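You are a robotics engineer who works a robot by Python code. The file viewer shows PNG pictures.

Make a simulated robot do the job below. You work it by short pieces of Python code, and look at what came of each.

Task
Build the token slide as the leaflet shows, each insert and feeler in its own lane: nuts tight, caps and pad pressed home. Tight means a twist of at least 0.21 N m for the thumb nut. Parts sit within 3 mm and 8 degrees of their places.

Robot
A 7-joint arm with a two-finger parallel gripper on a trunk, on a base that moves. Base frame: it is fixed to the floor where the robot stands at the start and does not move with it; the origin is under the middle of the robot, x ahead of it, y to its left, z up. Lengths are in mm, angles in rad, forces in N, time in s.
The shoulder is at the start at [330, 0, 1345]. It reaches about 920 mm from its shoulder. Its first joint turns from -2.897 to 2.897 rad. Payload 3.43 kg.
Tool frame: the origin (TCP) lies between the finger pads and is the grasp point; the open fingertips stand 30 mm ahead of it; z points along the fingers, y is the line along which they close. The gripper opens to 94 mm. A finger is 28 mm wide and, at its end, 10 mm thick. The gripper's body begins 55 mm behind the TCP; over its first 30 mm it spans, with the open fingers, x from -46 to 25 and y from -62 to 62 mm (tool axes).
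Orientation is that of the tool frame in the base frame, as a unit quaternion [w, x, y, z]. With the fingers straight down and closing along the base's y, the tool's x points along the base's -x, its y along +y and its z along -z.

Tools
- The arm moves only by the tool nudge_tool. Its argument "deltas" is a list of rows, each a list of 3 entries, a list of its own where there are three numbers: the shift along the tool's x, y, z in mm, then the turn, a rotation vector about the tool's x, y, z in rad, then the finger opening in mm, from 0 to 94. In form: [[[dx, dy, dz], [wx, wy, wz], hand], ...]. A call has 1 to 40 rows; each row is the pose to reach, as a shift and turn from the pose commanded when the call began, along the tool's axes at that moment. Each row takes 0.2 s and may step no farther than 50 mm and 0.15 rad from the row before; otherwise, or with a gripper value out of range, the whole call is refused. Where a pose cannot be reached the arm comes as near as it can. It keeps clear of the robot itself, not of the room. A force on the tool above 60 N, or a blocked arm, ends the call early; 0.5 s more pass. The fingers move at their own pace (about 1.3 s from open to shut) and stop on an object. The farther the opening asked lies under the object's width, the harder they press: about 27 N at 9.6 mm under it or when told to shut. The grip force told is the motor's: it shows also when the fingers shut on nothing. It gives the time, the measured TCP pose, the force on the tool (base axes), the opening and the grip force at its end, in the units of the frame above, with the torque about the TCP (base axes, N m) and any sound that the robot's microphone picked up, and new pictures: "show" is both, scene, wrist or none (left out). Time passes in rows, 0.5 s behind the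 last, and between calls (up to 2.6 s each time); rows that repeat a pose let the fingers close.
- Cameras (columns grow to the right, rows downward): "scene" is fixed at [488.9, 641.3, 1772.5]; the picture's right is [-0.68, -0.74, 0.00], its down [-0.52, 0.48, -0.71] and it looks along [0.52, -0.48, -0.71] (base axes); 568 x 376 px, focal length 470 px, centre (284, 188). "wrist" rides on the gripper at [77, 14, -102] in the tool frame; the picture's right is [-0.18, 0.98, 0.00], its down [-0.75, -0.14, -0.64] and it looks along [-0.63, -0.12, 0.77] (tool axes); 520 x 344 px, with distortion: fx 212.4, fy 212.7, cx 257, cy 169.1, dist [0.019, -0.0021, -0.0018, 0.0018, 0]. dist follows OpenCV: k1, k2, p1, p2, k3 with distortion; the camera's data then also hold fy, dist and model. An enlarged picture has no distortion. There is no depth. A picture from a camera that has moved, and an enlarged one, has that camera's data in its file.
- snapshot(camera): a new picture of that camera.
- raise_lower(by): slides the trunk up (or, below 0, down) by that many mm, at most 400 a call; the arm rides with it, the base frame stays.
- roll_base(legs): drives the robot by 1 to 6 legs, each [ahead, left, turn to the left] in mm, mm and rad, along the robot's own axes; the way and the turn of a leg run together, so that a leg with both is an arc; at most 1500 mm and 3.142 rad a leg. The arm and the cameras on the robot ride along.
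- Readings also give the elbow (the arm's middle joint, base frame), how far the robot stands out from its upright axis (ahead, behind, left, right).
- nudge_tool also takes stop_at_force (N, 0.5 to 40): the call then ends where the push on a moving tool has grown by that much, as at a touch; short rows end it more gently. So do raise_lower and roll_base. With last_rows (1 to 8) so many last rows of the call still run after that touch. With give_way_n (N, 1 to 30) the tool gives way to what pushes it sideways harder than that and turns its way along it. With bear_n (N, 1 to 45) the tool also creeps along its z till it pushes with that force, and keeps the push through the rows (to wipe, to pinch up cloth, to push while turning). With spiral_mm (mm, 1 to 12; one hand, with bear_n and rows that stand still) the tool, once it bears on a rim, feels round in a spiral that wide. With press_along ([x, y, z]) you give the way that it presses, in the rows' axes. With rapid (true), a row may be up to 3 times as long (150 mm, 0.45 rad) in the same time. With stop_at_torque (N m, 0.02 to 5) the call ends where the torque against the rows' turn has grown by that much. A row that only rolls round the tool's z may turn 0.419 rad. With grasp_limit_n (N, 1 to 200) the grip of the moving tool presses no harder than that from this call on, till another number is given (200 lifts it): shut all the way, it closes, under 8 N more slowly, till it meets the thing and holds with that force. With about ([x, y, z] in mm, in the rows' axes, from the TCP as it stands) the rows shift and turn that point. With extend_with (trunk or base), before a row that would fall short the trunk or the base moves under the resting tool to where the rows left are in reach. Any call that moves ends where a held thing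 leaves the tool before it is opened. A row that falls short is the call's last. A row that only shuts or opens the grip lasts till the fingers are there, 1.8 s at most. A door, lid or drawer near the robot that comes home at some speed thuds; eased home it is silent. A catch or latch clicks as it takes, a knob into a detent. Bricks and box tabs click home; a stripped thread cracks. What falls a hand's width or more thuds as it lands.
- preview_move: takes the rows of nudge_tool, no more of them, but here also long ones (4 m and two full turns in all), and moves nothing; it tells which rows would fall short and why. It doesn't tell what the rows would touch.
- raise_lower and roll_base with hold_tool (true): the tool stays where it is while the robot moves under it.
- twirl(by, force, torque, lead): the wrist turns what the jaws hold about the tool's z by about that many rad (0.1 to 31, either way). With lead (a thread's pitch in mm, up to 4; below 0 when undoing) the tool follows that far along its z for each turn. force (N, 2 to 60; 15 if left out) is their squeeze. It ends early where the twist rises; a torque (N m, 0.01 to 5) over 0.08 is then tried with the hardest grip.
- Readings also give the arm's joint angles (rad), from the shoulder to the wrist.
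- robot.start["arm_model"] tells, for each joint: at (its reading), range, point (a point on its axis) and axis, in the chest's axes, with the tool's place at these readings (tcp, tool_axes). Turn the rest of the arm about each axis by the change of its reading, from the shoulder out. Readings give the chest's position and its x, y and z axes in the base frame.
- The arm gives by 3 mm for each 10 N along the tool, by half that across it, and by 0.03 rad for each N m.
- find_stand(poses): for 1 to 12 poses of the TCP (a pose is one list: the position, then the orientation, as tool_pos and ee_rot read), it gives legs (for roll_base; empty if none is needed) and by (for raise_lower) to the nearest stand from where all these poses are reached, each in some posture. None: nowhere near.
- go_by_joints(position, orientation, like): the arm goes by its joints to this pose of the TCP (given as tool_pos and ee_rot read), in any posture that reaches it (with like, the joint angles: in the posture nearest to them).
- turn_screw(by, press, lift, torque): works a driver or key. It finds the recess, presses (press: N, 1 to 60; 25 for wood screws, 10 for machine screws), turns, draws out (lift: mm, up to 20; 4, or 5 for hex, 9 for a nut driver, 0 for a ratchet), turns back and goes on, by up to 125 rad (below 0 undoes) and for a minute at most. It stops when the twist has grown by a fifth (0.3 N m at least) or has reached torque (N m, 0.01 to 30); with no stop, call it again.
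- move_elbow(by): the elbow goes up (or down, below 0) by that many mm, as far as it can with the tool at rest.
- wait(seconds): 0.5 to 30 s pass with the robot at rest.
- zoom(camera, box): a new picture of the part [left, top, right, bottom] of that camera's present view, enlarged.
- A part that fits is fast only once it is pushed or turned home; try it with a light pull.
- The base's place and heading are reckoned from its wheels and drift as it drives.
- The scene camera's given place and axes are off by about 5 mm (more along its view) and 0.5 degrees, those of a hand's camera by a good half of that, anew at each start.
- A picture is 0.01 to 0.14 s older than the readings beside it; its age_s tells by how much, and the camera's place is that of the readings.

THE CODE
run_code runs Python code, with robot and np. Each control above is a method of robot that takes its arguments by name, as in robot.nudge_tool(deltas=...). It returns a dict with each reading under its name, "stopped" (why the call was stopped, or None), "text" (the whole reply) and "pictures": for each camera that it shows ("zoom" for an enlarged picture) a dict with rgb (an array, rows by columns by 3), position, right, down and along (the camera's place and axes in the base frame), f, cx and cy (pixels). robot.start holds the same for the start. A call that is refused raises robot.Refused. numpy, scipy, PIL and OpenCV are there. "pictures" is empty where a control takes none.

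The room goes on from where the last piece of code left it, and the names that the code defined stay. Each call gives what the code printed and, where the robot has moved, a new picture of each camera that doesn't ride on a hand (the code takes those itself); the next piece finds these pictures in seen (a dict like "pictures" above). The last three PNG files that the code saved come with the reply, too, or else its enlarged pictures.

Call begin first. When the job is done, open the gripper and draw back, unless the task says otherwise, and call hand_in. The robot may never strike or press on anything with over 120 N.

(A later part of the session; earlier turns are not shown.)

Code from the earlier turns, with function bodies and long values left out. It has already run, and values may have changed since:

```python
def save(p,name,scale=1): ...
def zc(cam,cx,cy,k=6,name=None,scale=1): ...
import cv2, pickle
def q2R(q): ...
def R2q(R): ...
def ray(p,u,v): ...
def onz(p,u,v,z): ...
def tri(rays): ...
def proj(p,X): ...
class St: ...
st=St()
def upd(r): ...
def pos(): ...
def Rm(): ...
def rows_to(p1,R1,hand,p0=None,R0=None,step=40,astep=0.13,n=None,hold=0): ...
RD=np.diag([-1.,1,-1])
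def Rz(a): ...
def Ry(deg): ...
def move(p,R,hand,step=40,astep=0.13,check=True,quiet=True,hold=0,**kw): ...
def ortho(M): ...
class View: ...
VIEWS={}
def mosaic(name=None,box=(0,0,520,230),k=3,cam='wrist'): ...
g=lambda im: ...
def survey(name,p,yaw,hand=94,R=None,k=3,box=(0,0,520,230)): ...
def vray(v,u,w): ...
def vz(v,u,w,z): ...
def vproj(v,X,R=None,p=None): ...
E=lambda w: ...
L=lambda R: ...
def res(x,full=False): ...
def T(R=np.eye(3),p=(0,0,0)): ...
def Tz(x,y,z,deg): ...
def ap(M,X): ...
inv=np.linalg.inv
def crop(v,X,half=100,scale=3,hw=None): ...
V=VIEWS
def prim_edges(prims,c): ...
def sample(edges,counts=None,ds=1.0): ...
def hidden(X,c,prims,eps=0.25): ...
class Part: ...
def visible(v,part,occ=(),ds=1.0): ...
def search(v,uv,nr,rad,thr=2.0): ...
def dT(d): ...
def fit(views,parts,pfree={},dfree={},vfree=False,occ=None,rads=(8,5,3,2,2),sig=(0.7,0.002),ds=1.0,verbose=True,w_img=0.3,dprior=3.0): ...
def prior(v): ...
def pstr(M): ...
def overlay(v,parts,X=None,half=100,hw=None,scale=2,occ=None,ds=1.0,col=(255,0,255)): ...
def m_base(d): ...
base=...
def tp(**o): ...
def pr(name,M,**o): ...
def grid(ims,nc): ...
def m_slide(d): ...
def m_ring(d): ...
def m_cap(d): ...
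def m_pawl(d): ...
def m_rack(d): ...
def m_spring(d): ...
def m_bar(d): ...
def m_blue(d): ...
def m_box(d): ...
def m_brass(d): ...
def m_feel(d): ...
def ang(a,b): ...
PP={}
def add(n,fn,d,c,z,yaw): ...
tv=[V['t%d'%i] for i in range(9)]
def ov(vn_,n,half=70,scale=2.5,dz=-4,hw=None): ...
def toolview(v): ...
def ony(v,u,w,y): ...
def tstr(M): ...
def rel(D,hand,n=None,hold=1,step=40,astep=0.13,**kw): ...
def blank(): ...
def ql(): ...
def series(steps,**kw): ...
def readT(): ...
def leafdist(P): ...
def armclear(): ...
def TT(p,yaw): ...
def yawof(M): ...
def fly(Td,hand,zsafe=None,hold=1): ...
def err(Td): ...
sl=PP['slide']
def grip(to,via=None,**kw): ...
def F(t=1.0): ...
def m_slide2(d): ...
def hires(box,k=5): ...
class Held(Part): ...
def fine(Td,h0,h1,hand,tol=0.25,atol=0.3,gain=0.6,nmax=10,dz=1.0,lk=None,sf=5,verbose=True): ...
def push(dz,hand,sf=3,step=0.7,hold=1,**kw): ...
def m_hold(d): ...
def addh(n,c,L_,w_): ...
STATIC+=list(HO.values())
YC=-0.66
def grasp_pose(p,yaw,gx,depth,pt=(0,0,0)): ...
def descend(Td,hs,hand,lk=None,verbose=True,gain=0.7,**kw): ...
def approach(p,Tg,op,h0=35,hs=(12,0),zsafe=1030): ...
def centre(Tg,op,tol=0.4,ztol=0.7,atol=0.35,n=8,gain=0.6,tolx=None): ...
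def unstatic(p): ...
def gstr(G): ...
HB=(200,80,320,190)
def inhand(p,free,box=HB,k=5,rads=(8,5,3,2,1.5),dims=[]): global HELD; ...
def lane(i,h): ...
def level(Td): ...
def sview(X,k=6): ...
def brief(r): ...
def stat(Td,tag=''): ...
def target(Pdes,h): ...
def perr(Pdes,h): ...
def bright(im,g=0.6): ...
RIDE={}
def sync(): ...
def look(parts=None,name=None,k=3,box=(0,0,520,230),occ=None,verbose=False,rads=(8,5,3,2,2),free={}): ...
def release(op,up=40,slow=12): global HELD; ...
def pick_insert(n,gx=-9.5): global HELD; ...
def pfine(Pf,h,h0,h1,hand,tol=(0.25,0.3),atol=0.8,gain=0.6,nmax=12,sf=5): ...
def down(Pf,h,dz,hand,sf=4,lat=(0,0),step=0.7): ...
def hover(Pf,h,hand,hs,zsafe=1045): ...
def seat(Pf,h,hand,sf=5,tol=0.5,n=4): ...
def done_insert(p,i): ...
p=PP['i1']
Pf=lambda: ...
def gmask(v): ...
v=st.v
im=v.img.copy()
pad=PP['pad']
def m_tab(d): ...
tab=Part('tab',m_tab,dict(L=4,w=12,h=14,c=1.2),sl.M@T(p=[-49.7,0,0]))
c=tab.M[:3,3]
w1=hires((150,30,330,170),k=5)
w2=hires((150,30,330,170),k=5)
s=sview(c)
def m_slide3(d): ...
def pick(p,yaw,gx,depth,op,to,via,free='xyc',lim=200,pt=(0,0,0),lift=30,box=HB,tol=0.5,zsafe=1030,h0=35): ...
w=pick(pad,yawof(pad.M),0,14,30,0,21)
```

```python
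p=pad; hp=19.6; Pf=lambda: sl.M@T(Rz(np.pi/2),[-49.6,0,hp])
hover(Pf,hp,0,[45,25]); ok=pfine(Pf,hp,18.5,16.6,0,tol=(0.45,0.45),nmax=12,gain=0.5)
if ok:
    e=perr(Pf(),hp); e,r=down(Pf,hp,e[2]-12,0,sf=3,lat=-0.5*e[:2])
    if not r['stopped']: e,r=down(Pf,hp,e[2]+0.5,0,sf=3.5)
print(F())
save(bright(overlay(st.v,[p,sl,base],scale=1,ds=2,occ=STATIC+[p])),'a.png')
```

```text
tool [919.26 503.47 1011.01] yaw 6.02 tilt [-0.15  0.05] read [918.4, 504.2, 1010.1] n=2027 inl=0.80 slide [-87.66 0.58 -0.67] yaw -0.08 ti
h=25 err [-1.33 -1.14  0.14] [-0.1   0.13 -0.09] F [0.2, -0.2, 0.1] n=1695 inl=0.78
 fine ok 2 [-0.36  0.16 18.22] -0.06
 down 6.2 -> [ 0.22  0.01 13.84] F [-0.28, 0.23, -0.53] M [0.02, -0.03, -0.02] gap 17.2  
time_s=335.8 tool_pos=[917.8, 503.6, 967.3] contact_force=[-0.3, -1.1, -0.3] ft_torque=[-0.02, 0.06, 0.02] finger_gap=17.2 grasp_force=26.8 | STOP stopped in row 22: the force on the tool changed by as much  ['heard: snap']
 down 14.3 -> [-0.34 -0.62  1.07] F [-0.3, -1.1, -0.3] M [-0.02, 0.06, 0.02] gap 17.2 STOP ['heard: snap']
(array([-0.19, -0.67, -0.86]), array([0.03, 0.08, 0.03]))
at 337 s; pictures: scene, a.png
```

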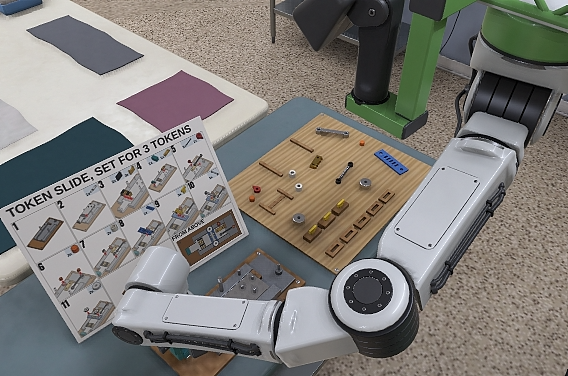

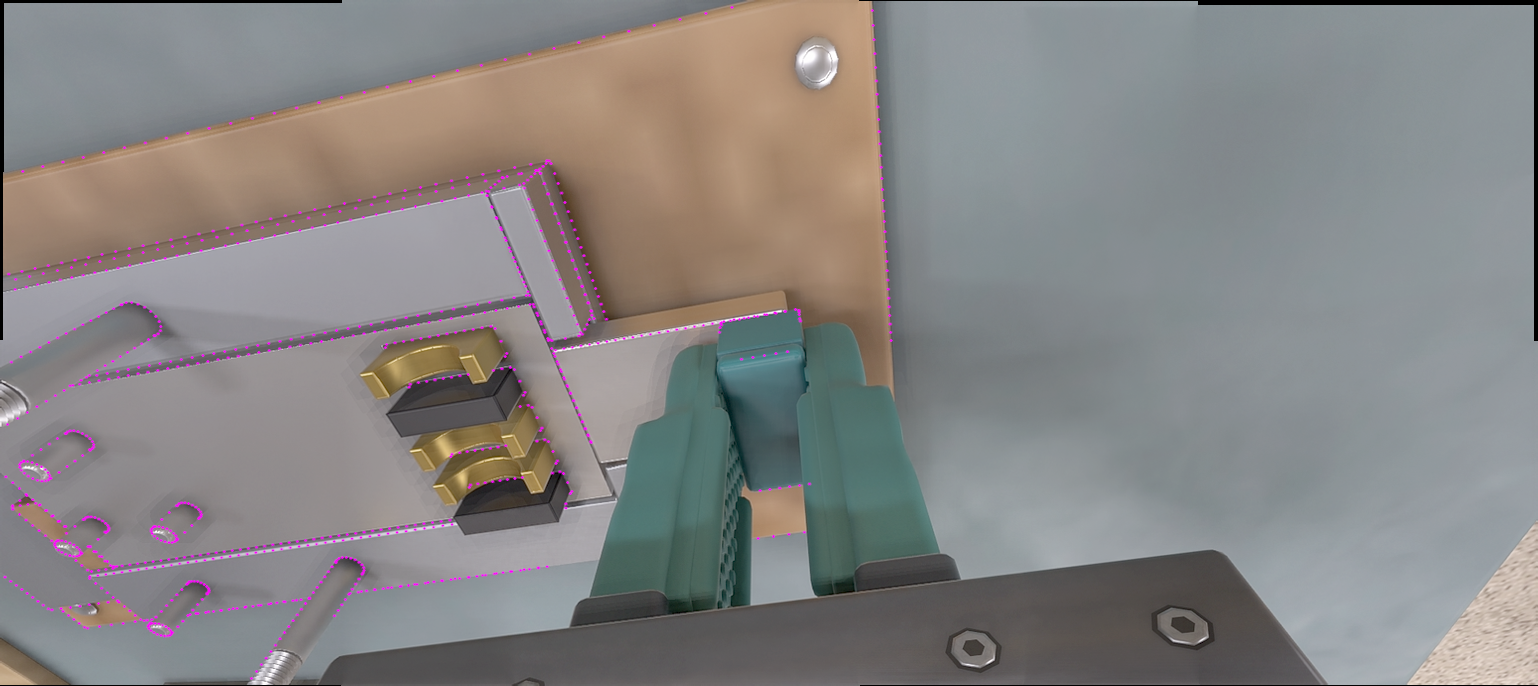

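```python
for dz in(1.0,0.8):
    e,r=down(Pf,hp,dz,0,sf=5,step=0.3,lat=(0.2,0.3) if dz==1 else (0,0)); f,m=F(); print(f,m)
    if f[2]>2.5: break
w=inhand(p,'xyz'); print(perr(Pf(),hp))
release(26,up=45); p.M=Pf(); RIDE['pad']=inv(sl.M)@p.M; STATIC.append(p); look(verbose=True)
w1=hires((150,30,330,170),k=5)
fit([w1],[p],{'pad':'xyzc'},occ=STATIC,rads=(6,4,2),ds=0.5); print(pstr(inv(sl.M)@p.M))
save(bright(overlay(w1,[p,sl],scale=1,occ=STATIC)),'a.png')
```

```text
down 1.0 -> [-0.17 -0.01  1.08] F [0.7, -1.03, 3.02] M [0.01, 0.06, 0.0] gap 17.2  
[ 0.55 -0.63  2.34] [0.   0.05 0.01]
 down 0.8 -> [-0.21  0.02  0.99] F [0.45, -1.28, 4.35] M [-0.03, 0.05, -0.01] gap 17.2  
[ 0.38 -1.33  4.46] [-0.05  0.04 -0.03]
in hand [-1.   -0.65 13.1 ] rot [-0.25 -0.37  0.33] n=164 inl=0.83 sd [0.189 0.088 0.339] {}
[-0.105  0.217  0.765]
time_s=343.0 tool_pos=[918.8, 504.2, 968.0] contact_force=[0.1, -0.4, -0.2] ft_torque=[0.01, 0.0, -0.03] finger_gap=26.3 grasp_force=0.0  ['mean force: [0.02, -0.09, -0.05]']
tool [919.91 503.41 1011.23] yaw 6.34 tilt [0.2  0.05] read [919.4, 502.7, 1011.1] n=1914 inl=0.80 slide [-86.76 0.55 -0.67] yaw -0.12 ti
fit: n=407 inl=0.93 rms=0.39
   pad [919.24 503.00 957.31] yaw 6.04 tilt [0. 0.] {}
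[-49.85 -1.15 22.61] yaw 89.99 tilt [0. 0.]
at 345 s; pictures: scene, a.png
```

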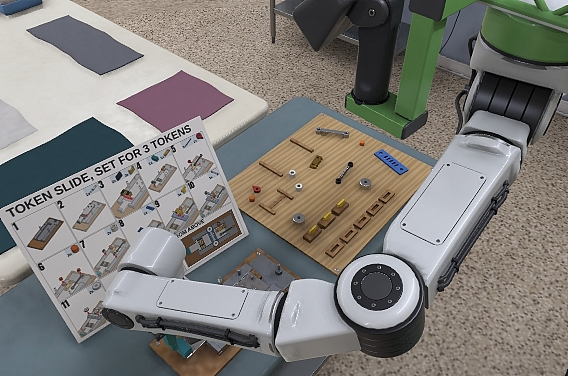

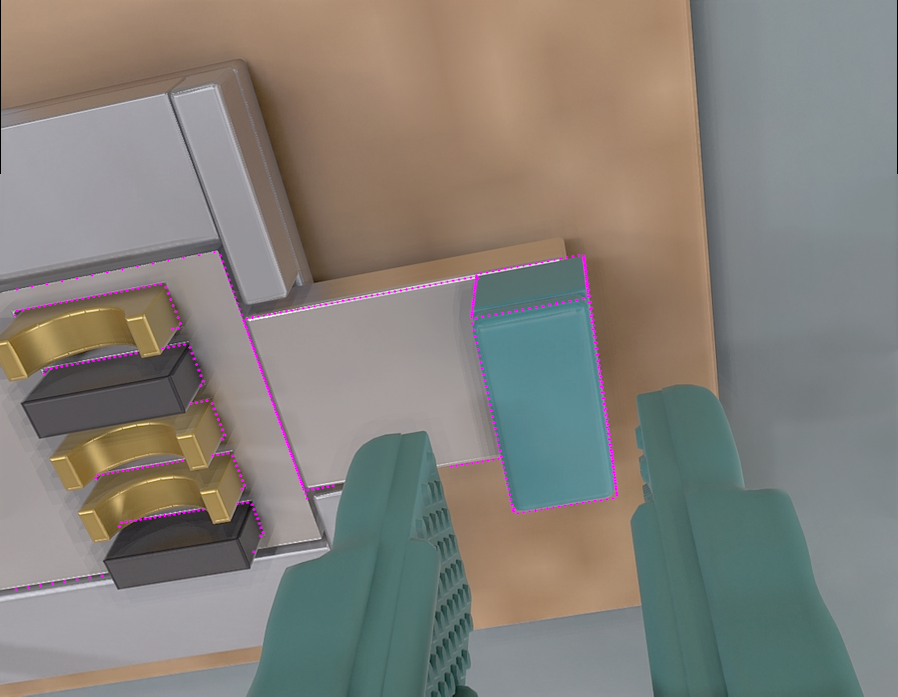

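```python
p.M=sl.M@T(Rz(np.pi/2),[-49.6,0,hp+0.8]); RIDE['pad']=inv(sl.M)@p.M
Tg=grasp_pose(p,yawof(p.M),0,12); descend(Tg,[15,0],28,stop_at_force=5); centre(Tg,28,tol=0.35,tolx=1.0)
grip(0,via=21,grasp_limit_n=15); look(); z0=st.T[2,3]; print(F(1.5)); w1=hires((150,60,330,170),k=5)
r=push(-2.0,0,sf=6,step=0.4); look(); print(st.T[2,3]-z0,F(1.5)); w2=hires((150,60,330,170),k=5)
s2=Part('s2',sl.fn,sl.d,sl.M); fit([w2,st.v],[s2],{'s2':'xyzbc'},occ=STATIC); print(pstr(inv(base.M)@s2.M))
dz=st.T[2,3]-z0; r=push(dz+0.3,0,sf=3,step=0.4); look(); print(st.T[2,3]-z0,F(1.5))
save(bright(np.vstack([w1.img[:,:880],w2.img[:,:880]])),'a.png')
```

```text
h=15 err [-0.55 -0.27 -0.58] [0.24 0.1  0.3 ] F [0.0, 0.7, -0.5] n=1511 inl=0.78
h=0 err [-0.49  0.47  0.04] [-0.15 -0.22 -0.19] F [-0.5, 0.5, 0.3] n=1394 inl=0.75
centred 2 [0.46 0.11 0.63] [-0.1  -0.17 -0.21]
time_s=351.2 tool_pos=[920.1, 503.9, 969.9] contact_force=[0.3, -0.4, 0.2] ft_torque=[0.03, -0.04, 0.01] finger_gap=17.5 grasp_force=15.6  ['mean force: [0.01, 0.09, 0.08]', 'heard: pop']
(array([0.23, 0.11, 0.01]), array([-0.04, -0.01, -0.01]))
1.3894576302039923 (array([ 0.12, -0.16, -0.04]), array([-0.02, -0.01,  0.02]))
fit: n=171 inl=0.76 rms=0.35
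   s2 [925.83 452.57 933.42] yaw -83.84 tilt [-0.02  0.22] {}
[-85.78 0.64 -1.96] yaw -0.01 tilt [-0.22 -0.  ]
0.5705791715167834 (array([ 0.74, -0.06,  0.05]), array([ 0.  , -0.02,  0.01]))
at 358 s; pictures: scene, a.png
```

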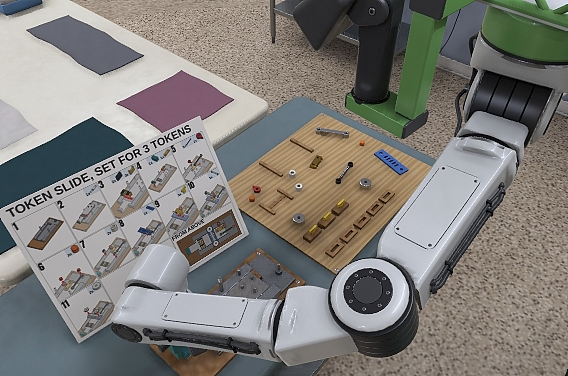

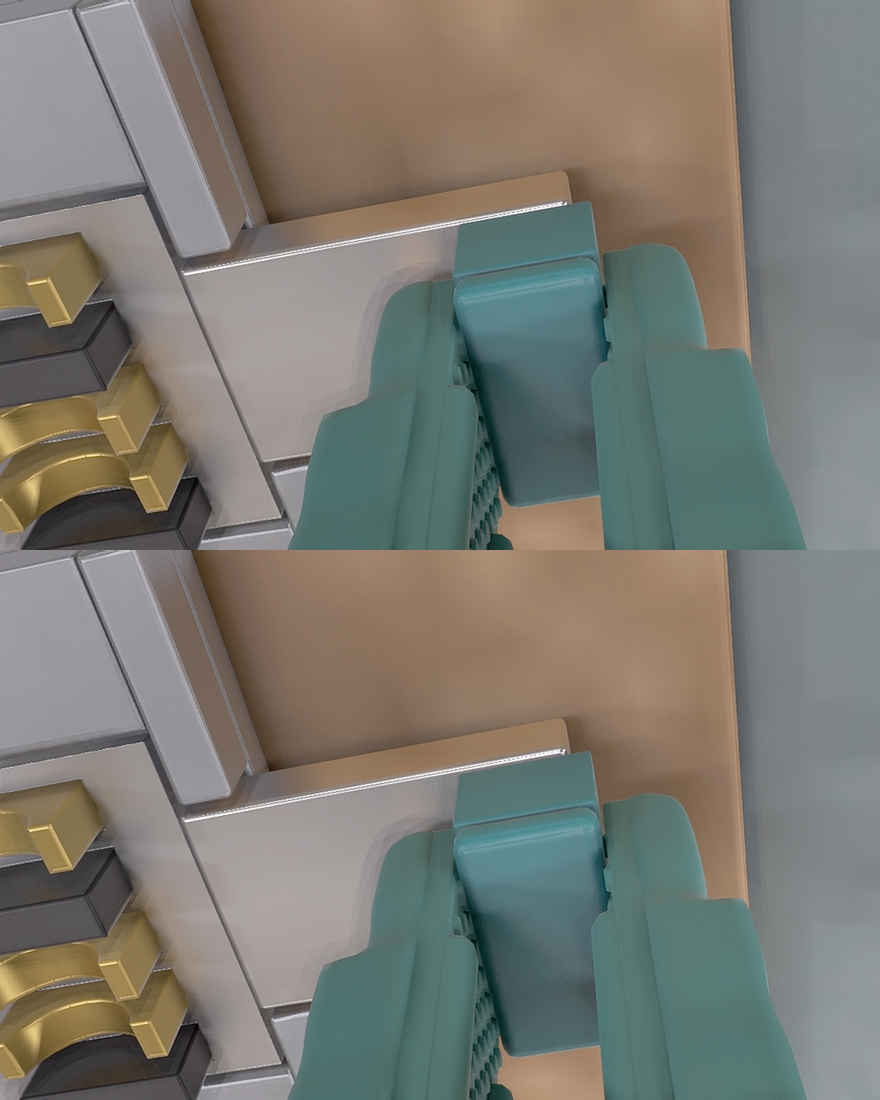

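```python
SOUNDS=[]
def upd(r):
    if 'tool_pos' in r: st.r=r
    for l in r['text'].split('\n'):
        if l.startswith('heard'): SOUNDS.append((r['time_s'],l)); print('   <<',r['time_s'],l,'>>')
    return r
p.M=sl.M@T(Rz(np.pi/2),[-49.6,0,hp+1.4]); unstatic(p); del RIDE['pad']; HELD=[p,inv(st.T)@p.M]; w=inhand(p,'xy'); print(perr(Pf(),hp))
n0=len(SOUNDS)
for i in range(5):
    e=perr(Pf(),hp); e,r=down(Pf,hp,1.0,0,sf=6,step=0.25,lat=-0.4*e[:2]); f,m=F(); print(f,m)
    if f[2]>3.5: break
blank()
```

```text
in hand [ 1.02 -0.44 14.84] rot [ 0.14 -0.32 -0.06] n=202 inl=0.79 sd [0.051 0.069] {}
[-0.442 -0.013  1.4  ]
 down 1.0 -> [0.47 0.33 0.41] F [-0.35, 0.19, 0.01] M [-0.02, 0.01, 0.04] gap 17.5  
[-0.34  0.06  0.07] [-0.01  0.03  0.02]
 down 1.0 -> [-0.3   0.14  0.06] F [0.02, -0.29, 0.36] M [0.01, 0.02, 0.02] gap 17.5  
[-0.02  0.18  0.73] [-0.01 -0.03 -0.02]
 down 1.0 -> [ 0.08  0.09 -0.04] F [-0.67, 0.37, 2.38] M [0.0, 0.01, -0.02] gap 17.5  
[-0.44  0.4   2.96] [ 0.04 -0.02  0.  ]
 down 1.0 -> [ 0.18 -0.12 -0.15] F [0.68, 0.93, 4.34] M [0.0, -0.01, 0.0] gap 17.5  
[0.31 0.77 4.93] [ 0.01 -0.02 -0.01]
at 368 s; pictures: scene, z.png
```

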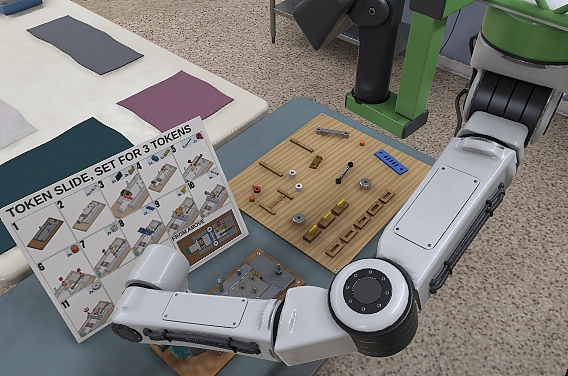

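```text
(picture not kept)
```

```python
def tipped():
    s2=Part('s2',sl.fn,sl.d,sl.M); fit([st.v],[s2],{'s2':'xyzbc'},occ=STATIC+([HELD[0]] if HELD else []),verbose=False); return pstr(inv(base.M)@s2.M)
for i in range(4):
    e,r=down(Pf,hp,0.7,0,sf=6,step=0.25); f,m=F(); print(f,m,tipped())
    if len(SOUNDS)>n0 or f[2]>10: break
save(bright(overlay(st.v,[p,sl,base],scale=1,ds=2,occ=STATIC+[p])),'a.png')
```

```text
down 0.7 -> [ 0.35  0.28 -0.79] F [-0.39, -0.71, 4.58] M [-0.01, 0.01, 0.0] gap 17.5  
[ 0.04 -0.51  5.09] [-0.01  0.01 -0.01] [-86.89 0.39 -0.42] yaw -0.01 tilt [-0.86 -0.  ]
 down 0.7 -> [ 0.62  0.42 -1.04] F [0.82, 1.09, 5.65] M [0.03, -0.01, 0.01] gap 17.5  
[0.06 0.62 5.9 ] [0.   0.01 0.03] [-87.24 0.15 0.15] yaw 0.43 tilt [-0.2 -0. ]
 down 0.7 -> [ 0.08  0.51 -1.77] F [0.59, 0.94, 6.04] M [-0.01, -0.05, 0.01] gap 17.5  
[0.52 0.92 6.17] [-0.02  0.01  0.  ] [-87.43 0.12 0.24] yaw 0.55 tilt [-1.27 -0.02]
 down 0.7 -> [ 0.48  0.83 -2.59] F [-1.11, 0.02, 6.69] M [-0.04, 0.02, -0.05] gap 17.5  
[-0.82  0.52  6.19] [-0.04  0.01  0.02] [-87.56 0.19 0.18] yaw 0.65 tilt [-2.23 -0.04]
at 377 s; pictures: scene, a.png
```

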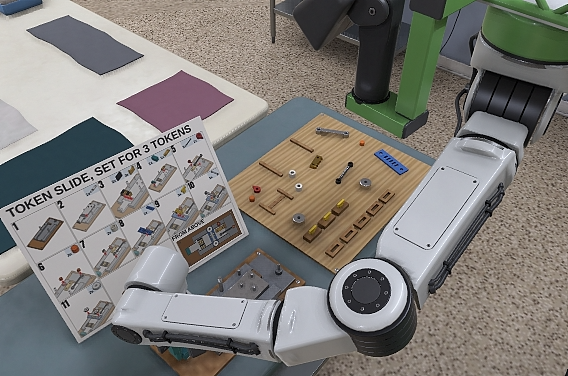

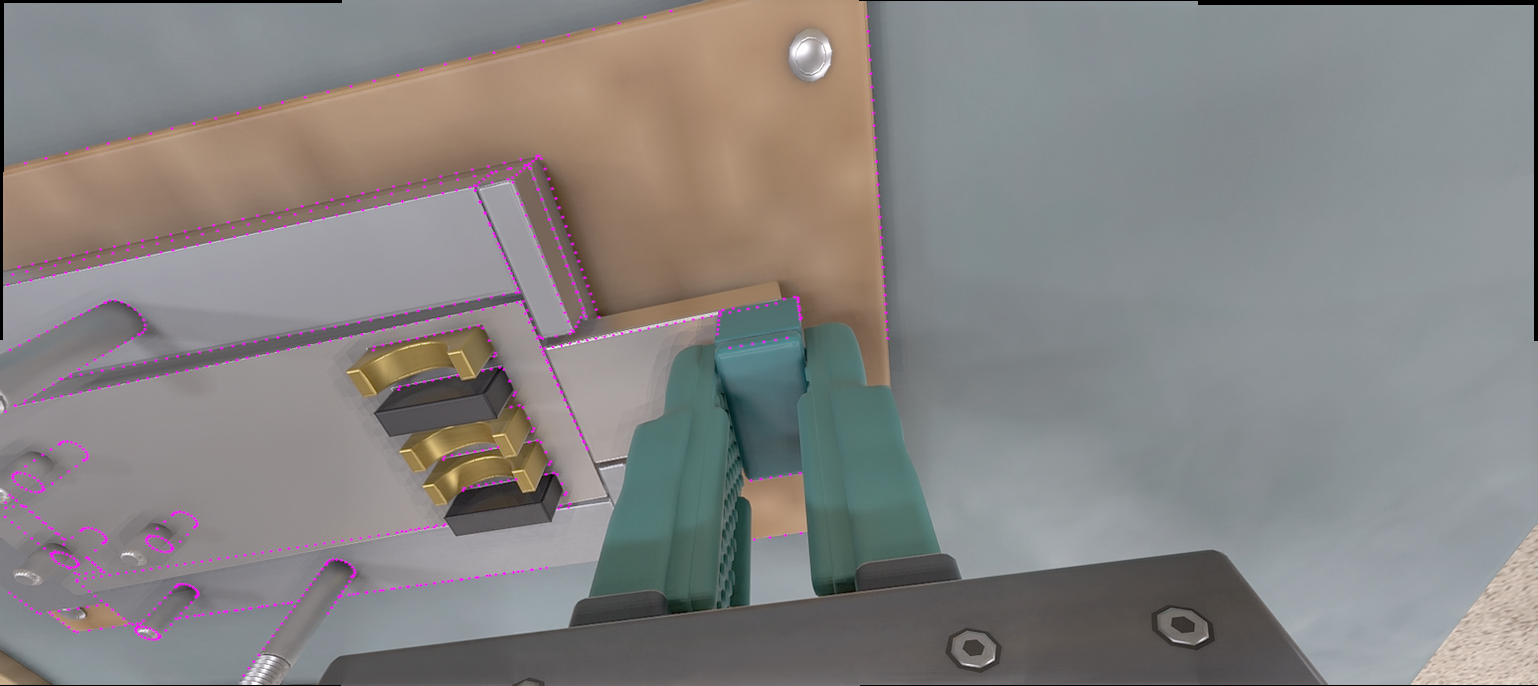

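```python
r=push(-4,0,sf=10,step=0.4); sl.M=base.M@T(p=[-87.3,0.3,-0.67]); look(verbose=True); print(F(),tipped(),perr(Pf(),hp))
e,r=down(Pf,hp,-9,0,sf=4,lat=-0.5*perr(Pf(),hp)[:2]); print(F(),tipped())
grip(0,grasp_limit_n=200); look(); w=inhand(p,'xy')
e=perr(Pf(),hp); e,r=down(Pf,hp,e[2]+0.8,0,sf=3.5,lat=-0.5*e[:2]); print(F(),tipped())
save(bright(overlay(st.v,[p,sl,base],scale=1,ds=2,occ=STATIC+[p])),'a.png')
```

```text
tool [921.52 503.11 969.12] yaw 6.13 tilt [ 0.26 -0.24] read [922.1, 502.5, 968.6] n=1373 inl=0.74 slide [-87.26 0.43 -0.67] yaw -0.31 ti
(array([0.4 , 0.27, 3.35]), array([-0.01,  0.02,  0.01])) [-83.92 0.56 -1.67] yaw 0.14 tilt [0.37 0.  ] [ 0.042 -0.708 -0.024]
 down -9 -> [0.11 0.26 8.34] F [0.07, 0.51, 0.03] M [-0.01, 0.0, -0.02] gap 17.5  
(array([ 0.28,  0.29, -0.09]), array([-0.01,  0.04, -0.02])) [-85.97 0.74 -2.01] yaw -0.26 tilt [-0.28  0.  ]
time_s=385.1 tool_pos=[920.4, 504.0, 978.4] contact_force=[0.5, 0.7, -0.5] ft_torque=[0.0, 0.02, 0.02] finger_gap=17.1 grasp_force=27.2  ['mean force: [0.03, 0.39, -0.12]']
in hand [ 1.04 -0.43 14.84] rot [ 0.14 -0.32 -0.06] n=202 inl=0.78 sd [0.057 0.068] {}
   << 388.5 heard: snap >>
time_s=388.5 tool_pos=[920.7, 504.4, 970.2] contact_force=[0.1, -0.4, 0.1] ft_torque=[0.08, 0.08, -0.01] finger_gap=17.1 grasp_force=26.4 | STOP stopped in row 15: the force on the tool changed by as much  ['heard: snap']
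 down 9.1 -> [0.01 0.3  0.6 ] F [0.1, -0.4, 0.1] M [0.08, 0.08, -0.01] gap 17.1 STOP ['heard: snap']
(array([-0.2 , -0.51, -0.22]), array([0.11, 0.02, 0.01])) [-85.25 0.73 -2.07] yaw -0.18 tilt [-0.18  0.  ]
at 390 s; pictures: scene, a.png
```

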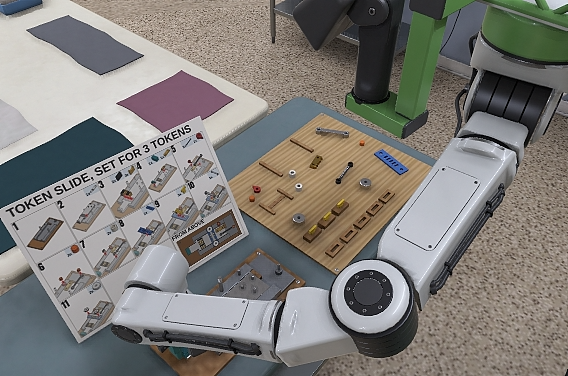

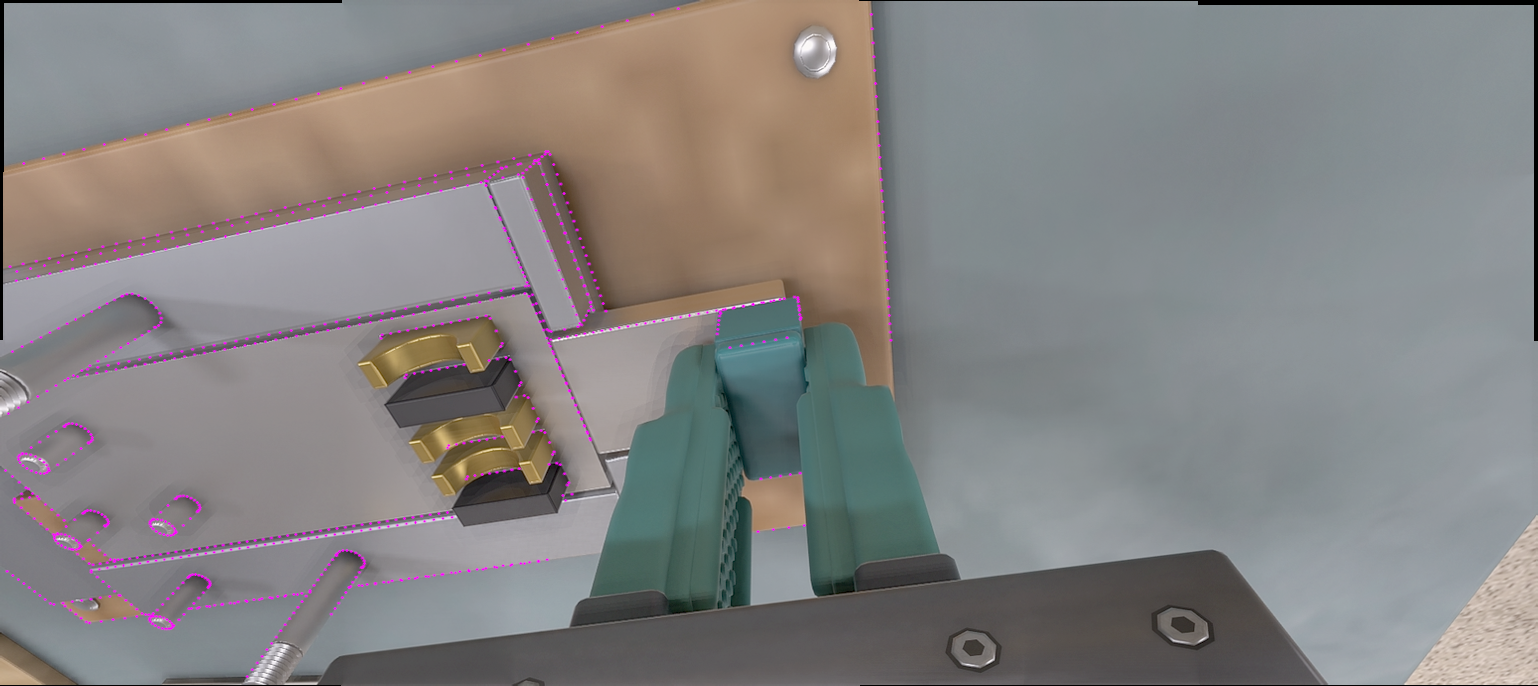

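```python
n0=len(SOUNDS)
e,r=down(Pf,hp,1.0,0,sf=4,step=0.25); print(F())
release(27,up=50); p.M=sl.M@T(Rz(np.pi/2),[-49.6,0,hp+0.4]); RIDE['pad']=inv(sl.M)@p.M; STATIC.append(p); look(verbose=True)
print(SOUNDS[n0:])
rk=PP['rack']; print(pstr(rk.M))
fly(TT([*rk.M[:2,3],1000],-70.2+90),40,zsafe=1045); print(armclear(),st.r['joint angles']); look(verbose=True)
s=sview(p.M[:3,3]); save(bright(s.img,0.8),'a.png',2)
```

```text
down 1.0 -> [-0.04  0.31  0.59] F [0.72, -1.32, 2.28] M [0.06, 0.01, -0.04] gap 17.1  
(array([ 0.26, -1.06,  2.49]), array([0.01, 0.03, 0.02]))
time_s=393.1 tool_pos=[921.6, 503.4, 968.7] contact_force=[0.5, 0.0, -0.5] ft_torque=[0.02, 0.03, 0.0] finger_gap=27.2 grasp_force=0.1  ['mean force: [0.05, 0.08, 0.91]']
tool [921.42 503.96 1019.20] yaw 6.19 tilt [0.16 0.07] read [921.2, 505.4, 1019.0] n=2026 inl=0.84 slide [-86.73 0.28 -0.67] yaw -0.18 ti
[]
[1134.18 -69.82 919.18] yaw 109.81 tilt [0. 0.]
{'forearm': 236, 'hand': 284} [-0.747, 1.185, 1.627, 1.677, -1.164, -1.546, -1.283]
tool [1135.16 -69.12 998.77] yaw 19.86 tilt [-0.29 -0.07] read [1136.1, -68.2, 1000.0] n=1721 inl=0.89
at 401 s; pictures: scene, a.png
```

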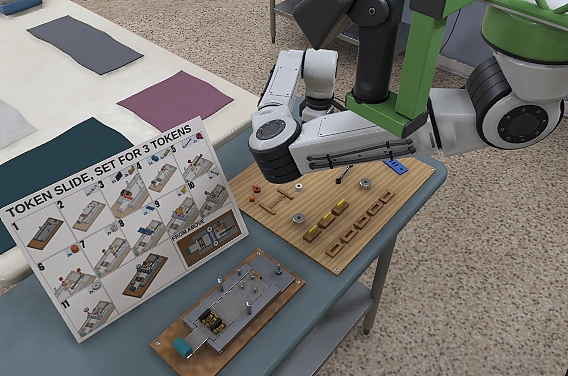

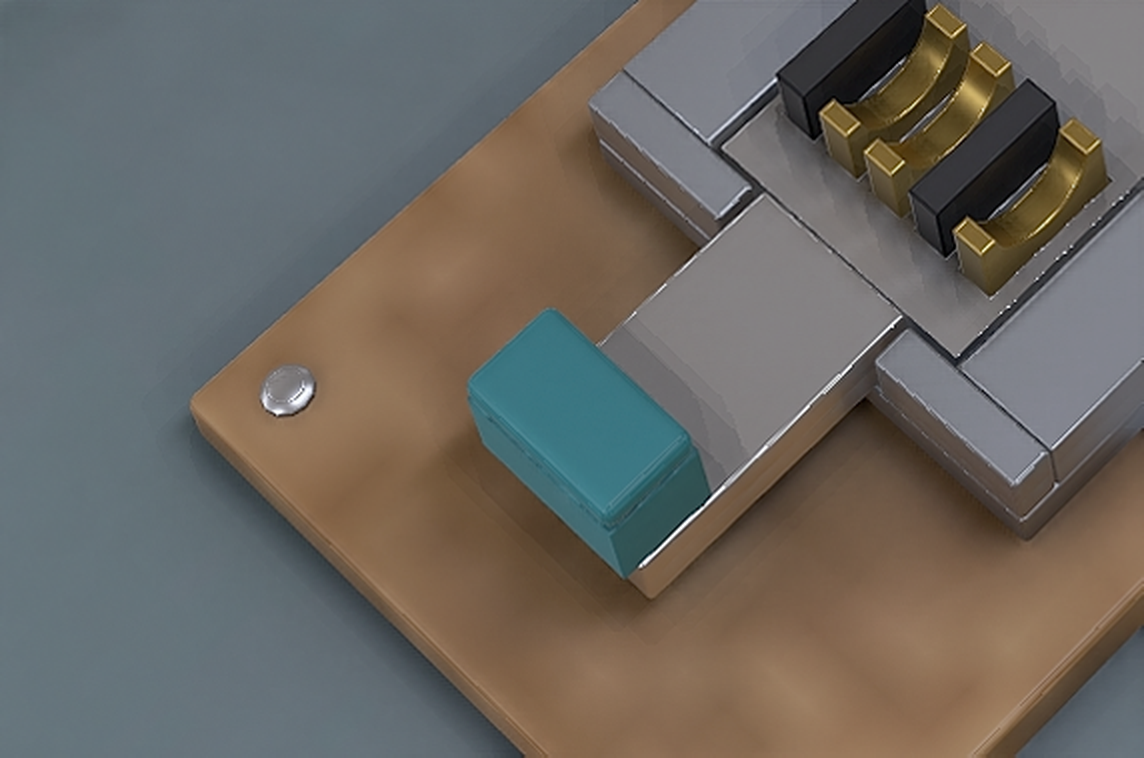

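```python
p=rk; print(p.d)
w=pick(p,yawof(p.M)+90-360,0,6,58,35,51,lim=20,box=(190,80,330,190),zsafe=1000)
print(st.r['joint angles'])
save(bright(overlay(w,[p],scale=1.3),0.8),'a.png')
```

```text
{'p': np.float64(14.988552591072601), 'ri': np.float64(3.5180765001110723), 'L': np.float64(24.01009101392646), 'y0': np.float64(-6.420848097862677), 'y1': np.float64(6.904249404195921), 'y2': np.float64(12.617099909198108), 'h': np.float64(7.997865048199155)}
{'forearm': 237, 'hand': 286} [-0.686, 1.384, 1.88, 1.642, -1.333, -1.272, 1.784]
tool [1132.57 -71.65 974.78] yaw -160.45 tilt [-0.33 -0.25] read [1133.1, -70.6, 974.5] n=2008 inl=0.82 
h=12 err [-0.31 -0.32  0.34] [-0.19  0.19 -0.24] F [0.7, 0.2, -0.2] n=1532 inl=0.75
h=0 err [ 0.45  0.25 -0.27] [ 0.17 -0.08  0.28] F [-0.6, 0.3, -0.2] n=1413 inl=0.74
centred 0 [ 0.45  0.25 -0.27] [ 0.17 -0.08  0.28]
time_s=412.8 tool_pos=[1134.4, -67.7, 939.8] contact_force=[-0.8, -0.2, -0.3] ft_torque=[0.02, -0.02, 0.0] finger_gap=47.4 grasp_force=15.2  ['mean force: [-0.22, -0.3, 0.43]']
in hand [-0.17 -1.08 20.76] rot [-0.09  0.2  90.11] n=388 inl=0.68 sd [0.07  0.046 0.003] {}
time_s=414.8 tool_pos=[1135.3, -69.9, 969.1] contact_force=[0.1, -0.1, -1.3] ft_torque=[0.02, 0.01, 0.0] finger_gap=47.4 grasp_force=15.2  
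in hand [-0.16 -1.04 20.76] rot [-0.09  0.2  90.15] n=388 inl=0.78 sd [0.067 0.043 0.003] {}
[-0.679, 1.374, 1.883, 1.618, -1.337, -1.267, 1.791]
at 415 s; pictures: scene, a.png
```

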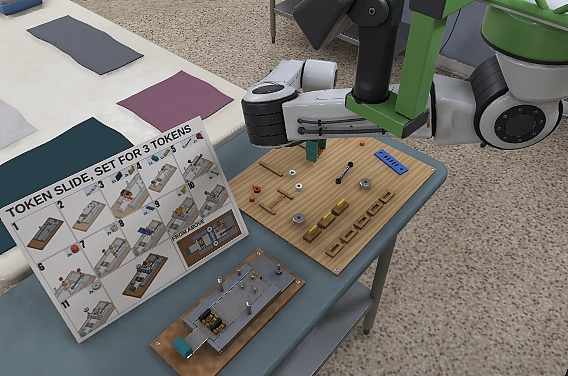

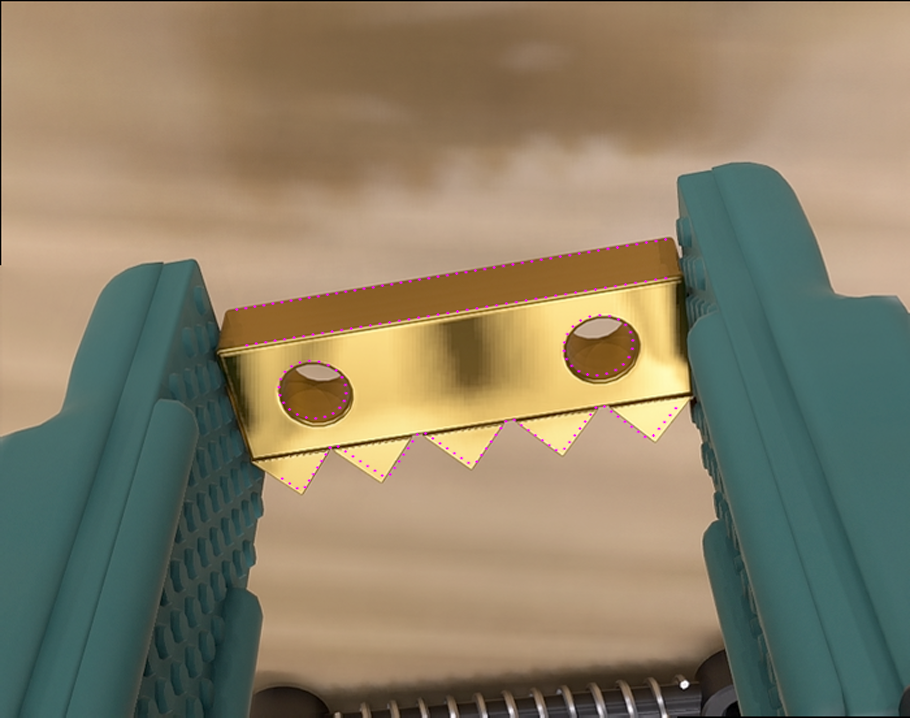

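```python
p.fn=lambda d:[('circ',s*d.p,0,0,d.ri) for s in(1,-1)]+[('obox',-d.L,d.L,d.y0,d.y2,-d.h,0)]
w=inhand(p,'xyc',box=(190,80,330,190),dims=['ri','p'])
hp=8.0; Pf=lambda: sl.M@T(p=[(sl.d['r1']+sl.d['r2'])/2,12.05,hp])
move([1080,-40,1045],Ry(-160),35); move([1000,60,1045],Ry(-75),35)
hover(Pf,hp,35,[45,22]); ok=pfine(Pf,hp,13,11.3,35,tol=(0.4,0.4),nmax=12,gain=0.5,atol=0.6)
w=hires((190,70,330,190),k=5); save(bright(overlay(w,[p,sl],scale=1.3,occ=STATIC+[p]),0.8),'a.png')
```

```text
in hand [-0.79 -0.8  20.76] rot [-0.09  0.2  90.1 ] n=124 inl=1.00 sd [0.06  0.063 0.004 0.044 0.06 ] {'ri': np.float64(3.96), 'p': np.float64(15.04)}
tool [950.74 322.85 1009.81] yaw 6.23 tilt [-0.06 -0.37] read [950.9, 323.3, 1009.6] n=2688 inl=0.90 slide [-86.94 0.29 -0.67] yaw -0.17 ti
h=22 err [-1.23  0.48 -0.56] [-0.01 -0.31  0.13] F [0.2, 0.2, -0.9] n=2265 inl=0.87
 fine ok 6 [ 0.08  0.37 12.08] 0.03
at 429 s; pictures: scene, a.png
```

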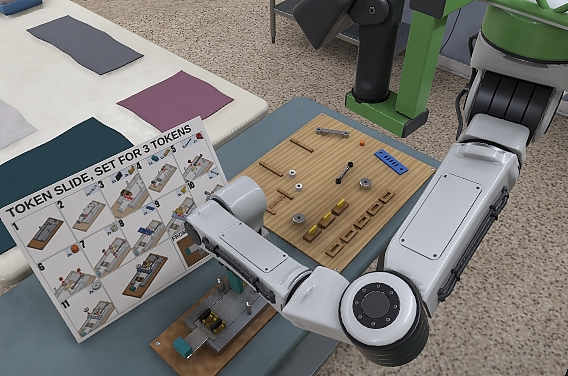

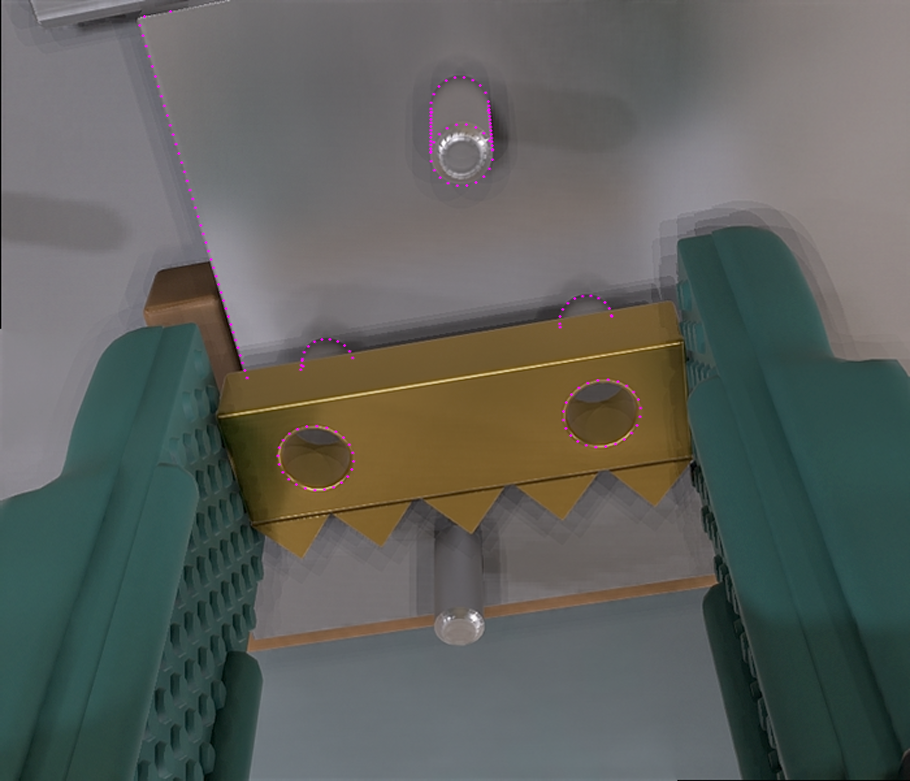

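```python
e=perr(Pf(),hp); e,r=down(Pf,hp,e[2]-6.5,35,sf=4,lat=-0.5*e[:2])
if e[2]<8 and seat(Pf,hp,35):
    release(54,up=45); p.fn=m_rack; p.M=Pf(); RIDE['rack']=inv(sl.M)@p.M; STATIC.append(p); look(verbose=True)
w=hires((170,20,350,170),k=4); save(bright(overlay(w,[p,sl],scale=1.3,occ=STATIC),0.8),'a.png')
```

```text
down 5.6 -> [-0.32 -0.05  6.36] F [-0.02, -0.38, -0.54] M [-0.01, -0.04, 0.0] gap 47.4  
time_s=434.4 tool_pos=[948.9, 321.5, 963.3] contact_force=[1.2, 0.2, 0.1] ft_torque=[0.03, 0.0, 0.03] finger_gap=47.4 grasp_force=15.5 | STOP stopped in row 12: the force on the tool changed by as much  
 down 7.6 -> [ 0.42 -0.28  0.49] F [1.2, 0.2, 0.1] M [0.03, 0.0, 0.03] gap 47.4 STOP 
time_s=435.5 tool_pos=[948.8, 321.4, 963.5] contact_force=[0.2, 0.4, 0.4] ft_torque=[0.02, 0.02, 0.0] finger_gap=53.5 grasp_force=0.1  ['mean force: [0.34, 0.35, -0.2]']
tool [949.67 321.71 1009.78] yaw 6.17 tilt [-0.17  0.  ] read [950.0, 321.4, 1010.3] n=2787 inl=0.91 slide [-86.91 0.30 -0.67] yaw -0.30 ti
at 438 s; pictures: scene, a.png
```

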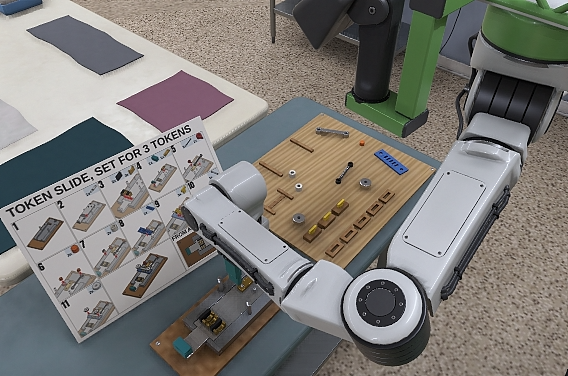

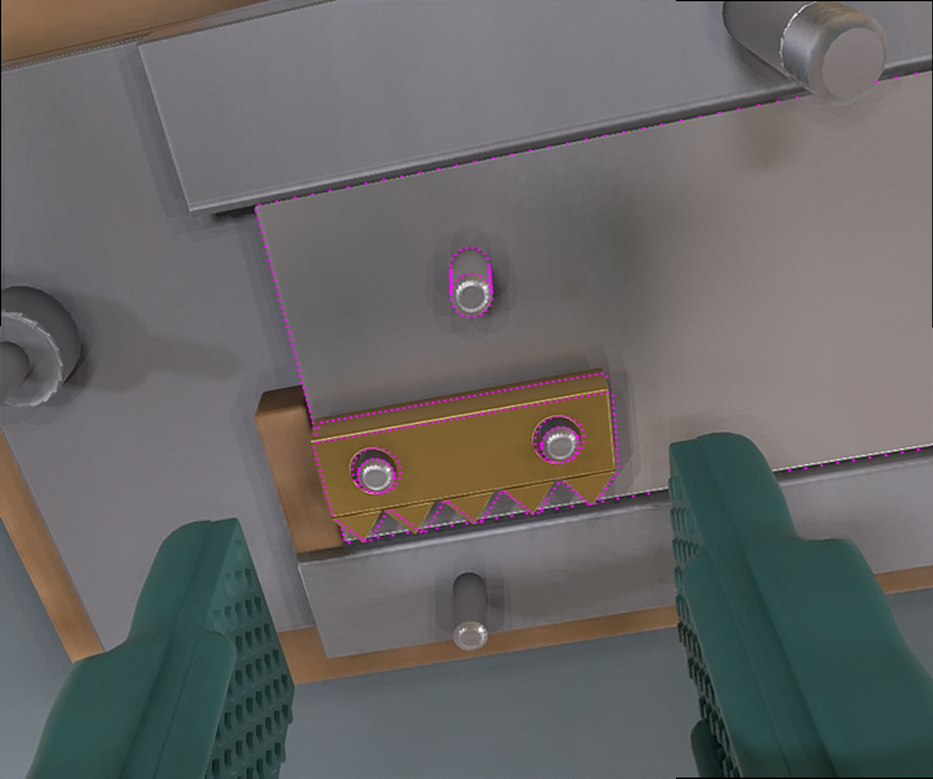

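```python
p=PP['spring']; print(p.d)
w=pick(p,yawof(p.M),0,6.8,22,0,13,lim=20,box=(190,40,330,190),zsafe=1030)
save(bright(overlay(w,[p],scale=1.2),0.7),'a.png')
```

```text
{'p': np.float64(37.477869857476044), 'r': np.float64(7.417297215323378), 'h': np.float64(7.7781371965992285), 'ri': np.float64(3.37457804294139)}
{'forearm': 260, 'hand': 320} [-0.773, 1.168, 1.785, 1.899, -1.108, -1.508, 0.101]
tool [1051.28 -96.96 972.29] yaw -73.18 tilt [ 0.09 -0.19] read [1052.1, -95.8, 972.3] n=1041 inl=0.84 
h=12 err [ 0.63 -0.02  0.94] [0.06 0.09 0.26] F [-0.2, 0.2, -0.2] n=937 inl=0.82
h=0 err [ 0.24 -0.41  0.32] [0.02 0.1  0.24] F [0.0, 0.2, 0.1] n=878 inl=0.81
centred 0 [ 0.24 -0.41  0.32] [0.02 0.1  0.24]
time_s=446.5 tool_pos=[1051.6, -95.4, 940.0] contact_force=[1.4, -0.6, 0.1] ft_torque=[0.01, 0.04, 0.05] finger_gap=7.3 grasp_force=16.1  ['mean force: [-0.02, 0.03, 0.1]']
in hand [ 0.04 -2.53 20.34] rot [-0.32 -0.03  2.66] n=232 inl=0.78 sd [0.052 5.998 0.16 ] {}
time_s=448.5 tool_pos=[1052.0, -95.4, 971.3] contact_force=[-0.1, 0.4, 0.5] ft_torque=[0.03, 0.0, -0.02] finger_gap=7.3 grasp_force=15.0  
in hand [ 0.1  -3.62 20.35] rot [-0.32 -0.02  4.36] n=229 inl=0.74 sd [0.049 5.998 0.16 ] {}
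at 449 s; pictures: scene, a.png
```

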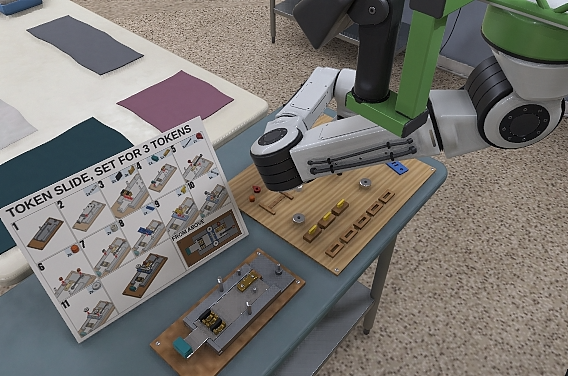

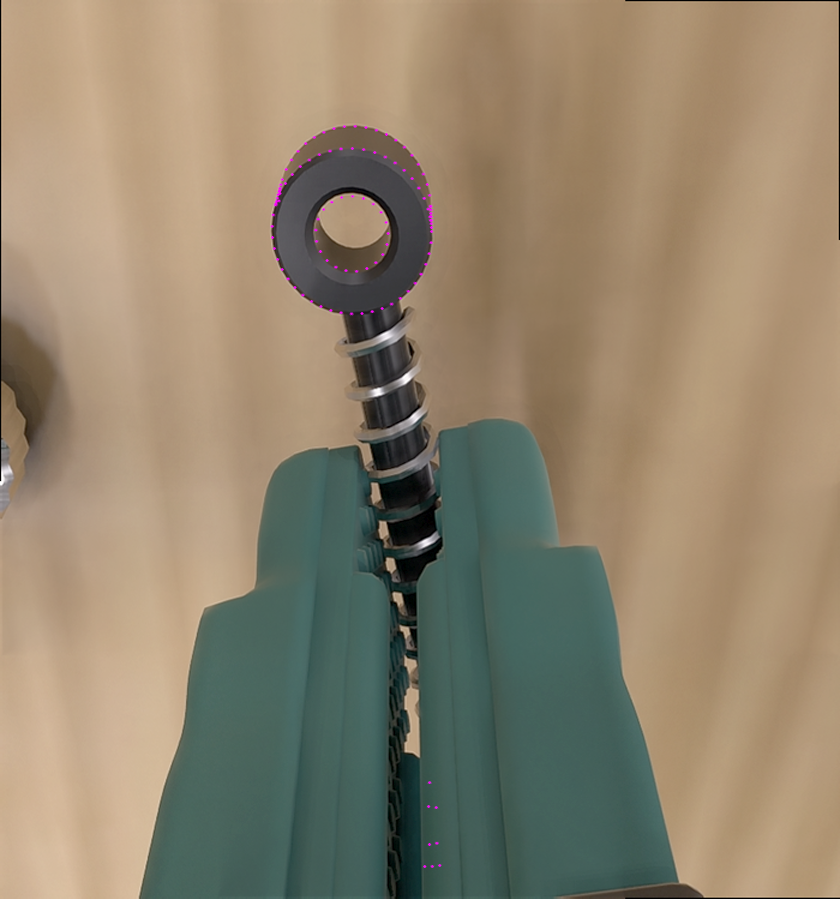

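```python
_pe,_hid=prim_edges,hidden
def prim_edges(prims,c):
    ex=[]
    for p in prims:
        if p[0]=='tube':
            _,cx,cy,r,ri,z0,z1,ch=p; ex+=[('cyl',cx,cy,r,z0,z1),('circ',cx,cy,z1-ch,ri),('circ',cx,cy,z0+ch,ri)]
        else: ex.append(p)
    return _pe(ex,c)
def hidden(X,c,prims,eps=0.25):
    h=_hid(X,c,[p for p in prims if p[0]!='tube'],eps)
    for p in prims:
        if p[0]=='tube':
            _,cx,cy,r,ri,z0,z1,ch=p; hh=_hid(X,c,[('ocyl',cx,cy,r,z0,z1)],eps); d=c-X; ins=np.ones(len(X),bool)
            for z in(z0+ch,z1-ch):
                t=np.maximum((z-X[:,2])/d[:,2],0); Q=X+d*t[:,None]; ins&=np.hypot(Q[:,0]-cx,Q[:,1]-cy)<ri+0.05
            h|=hh&~ins
    return h
p.fn=lambda d:[('tube',s*d.p,0,d.r,d.ri,-d.h,0,d.c) for s in(1,-1)]+[('obox',-d.p+7,d.p-7,-4.5,4.5,-d.h,0)]
p.d.update(c=0.9,ri=3.5,h=7.8)
G=T(RD,[0.1,-0.8,20.35]); HELD=[p,G]
w=inhand(p,'xy',box=(205,50,292,107),k=6,dims=['r','ri','c'],rads=(4,3,2,1.5))
save(bright(overlay(w,[p],scale=2,ds=0.7),0.7),'a.png')
```

```text
in hand [-0.02 -0.74 20.35] rot [-0.  0.  0.] n=240 inl=0.97 sd [0.039 0.033 0.031 0.043 0.191] {'r': np.float64(7.45), 'ri': np.float64(3.6), 'c': np.float64(0.25)}
at 449 s; pictures: a.png
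```

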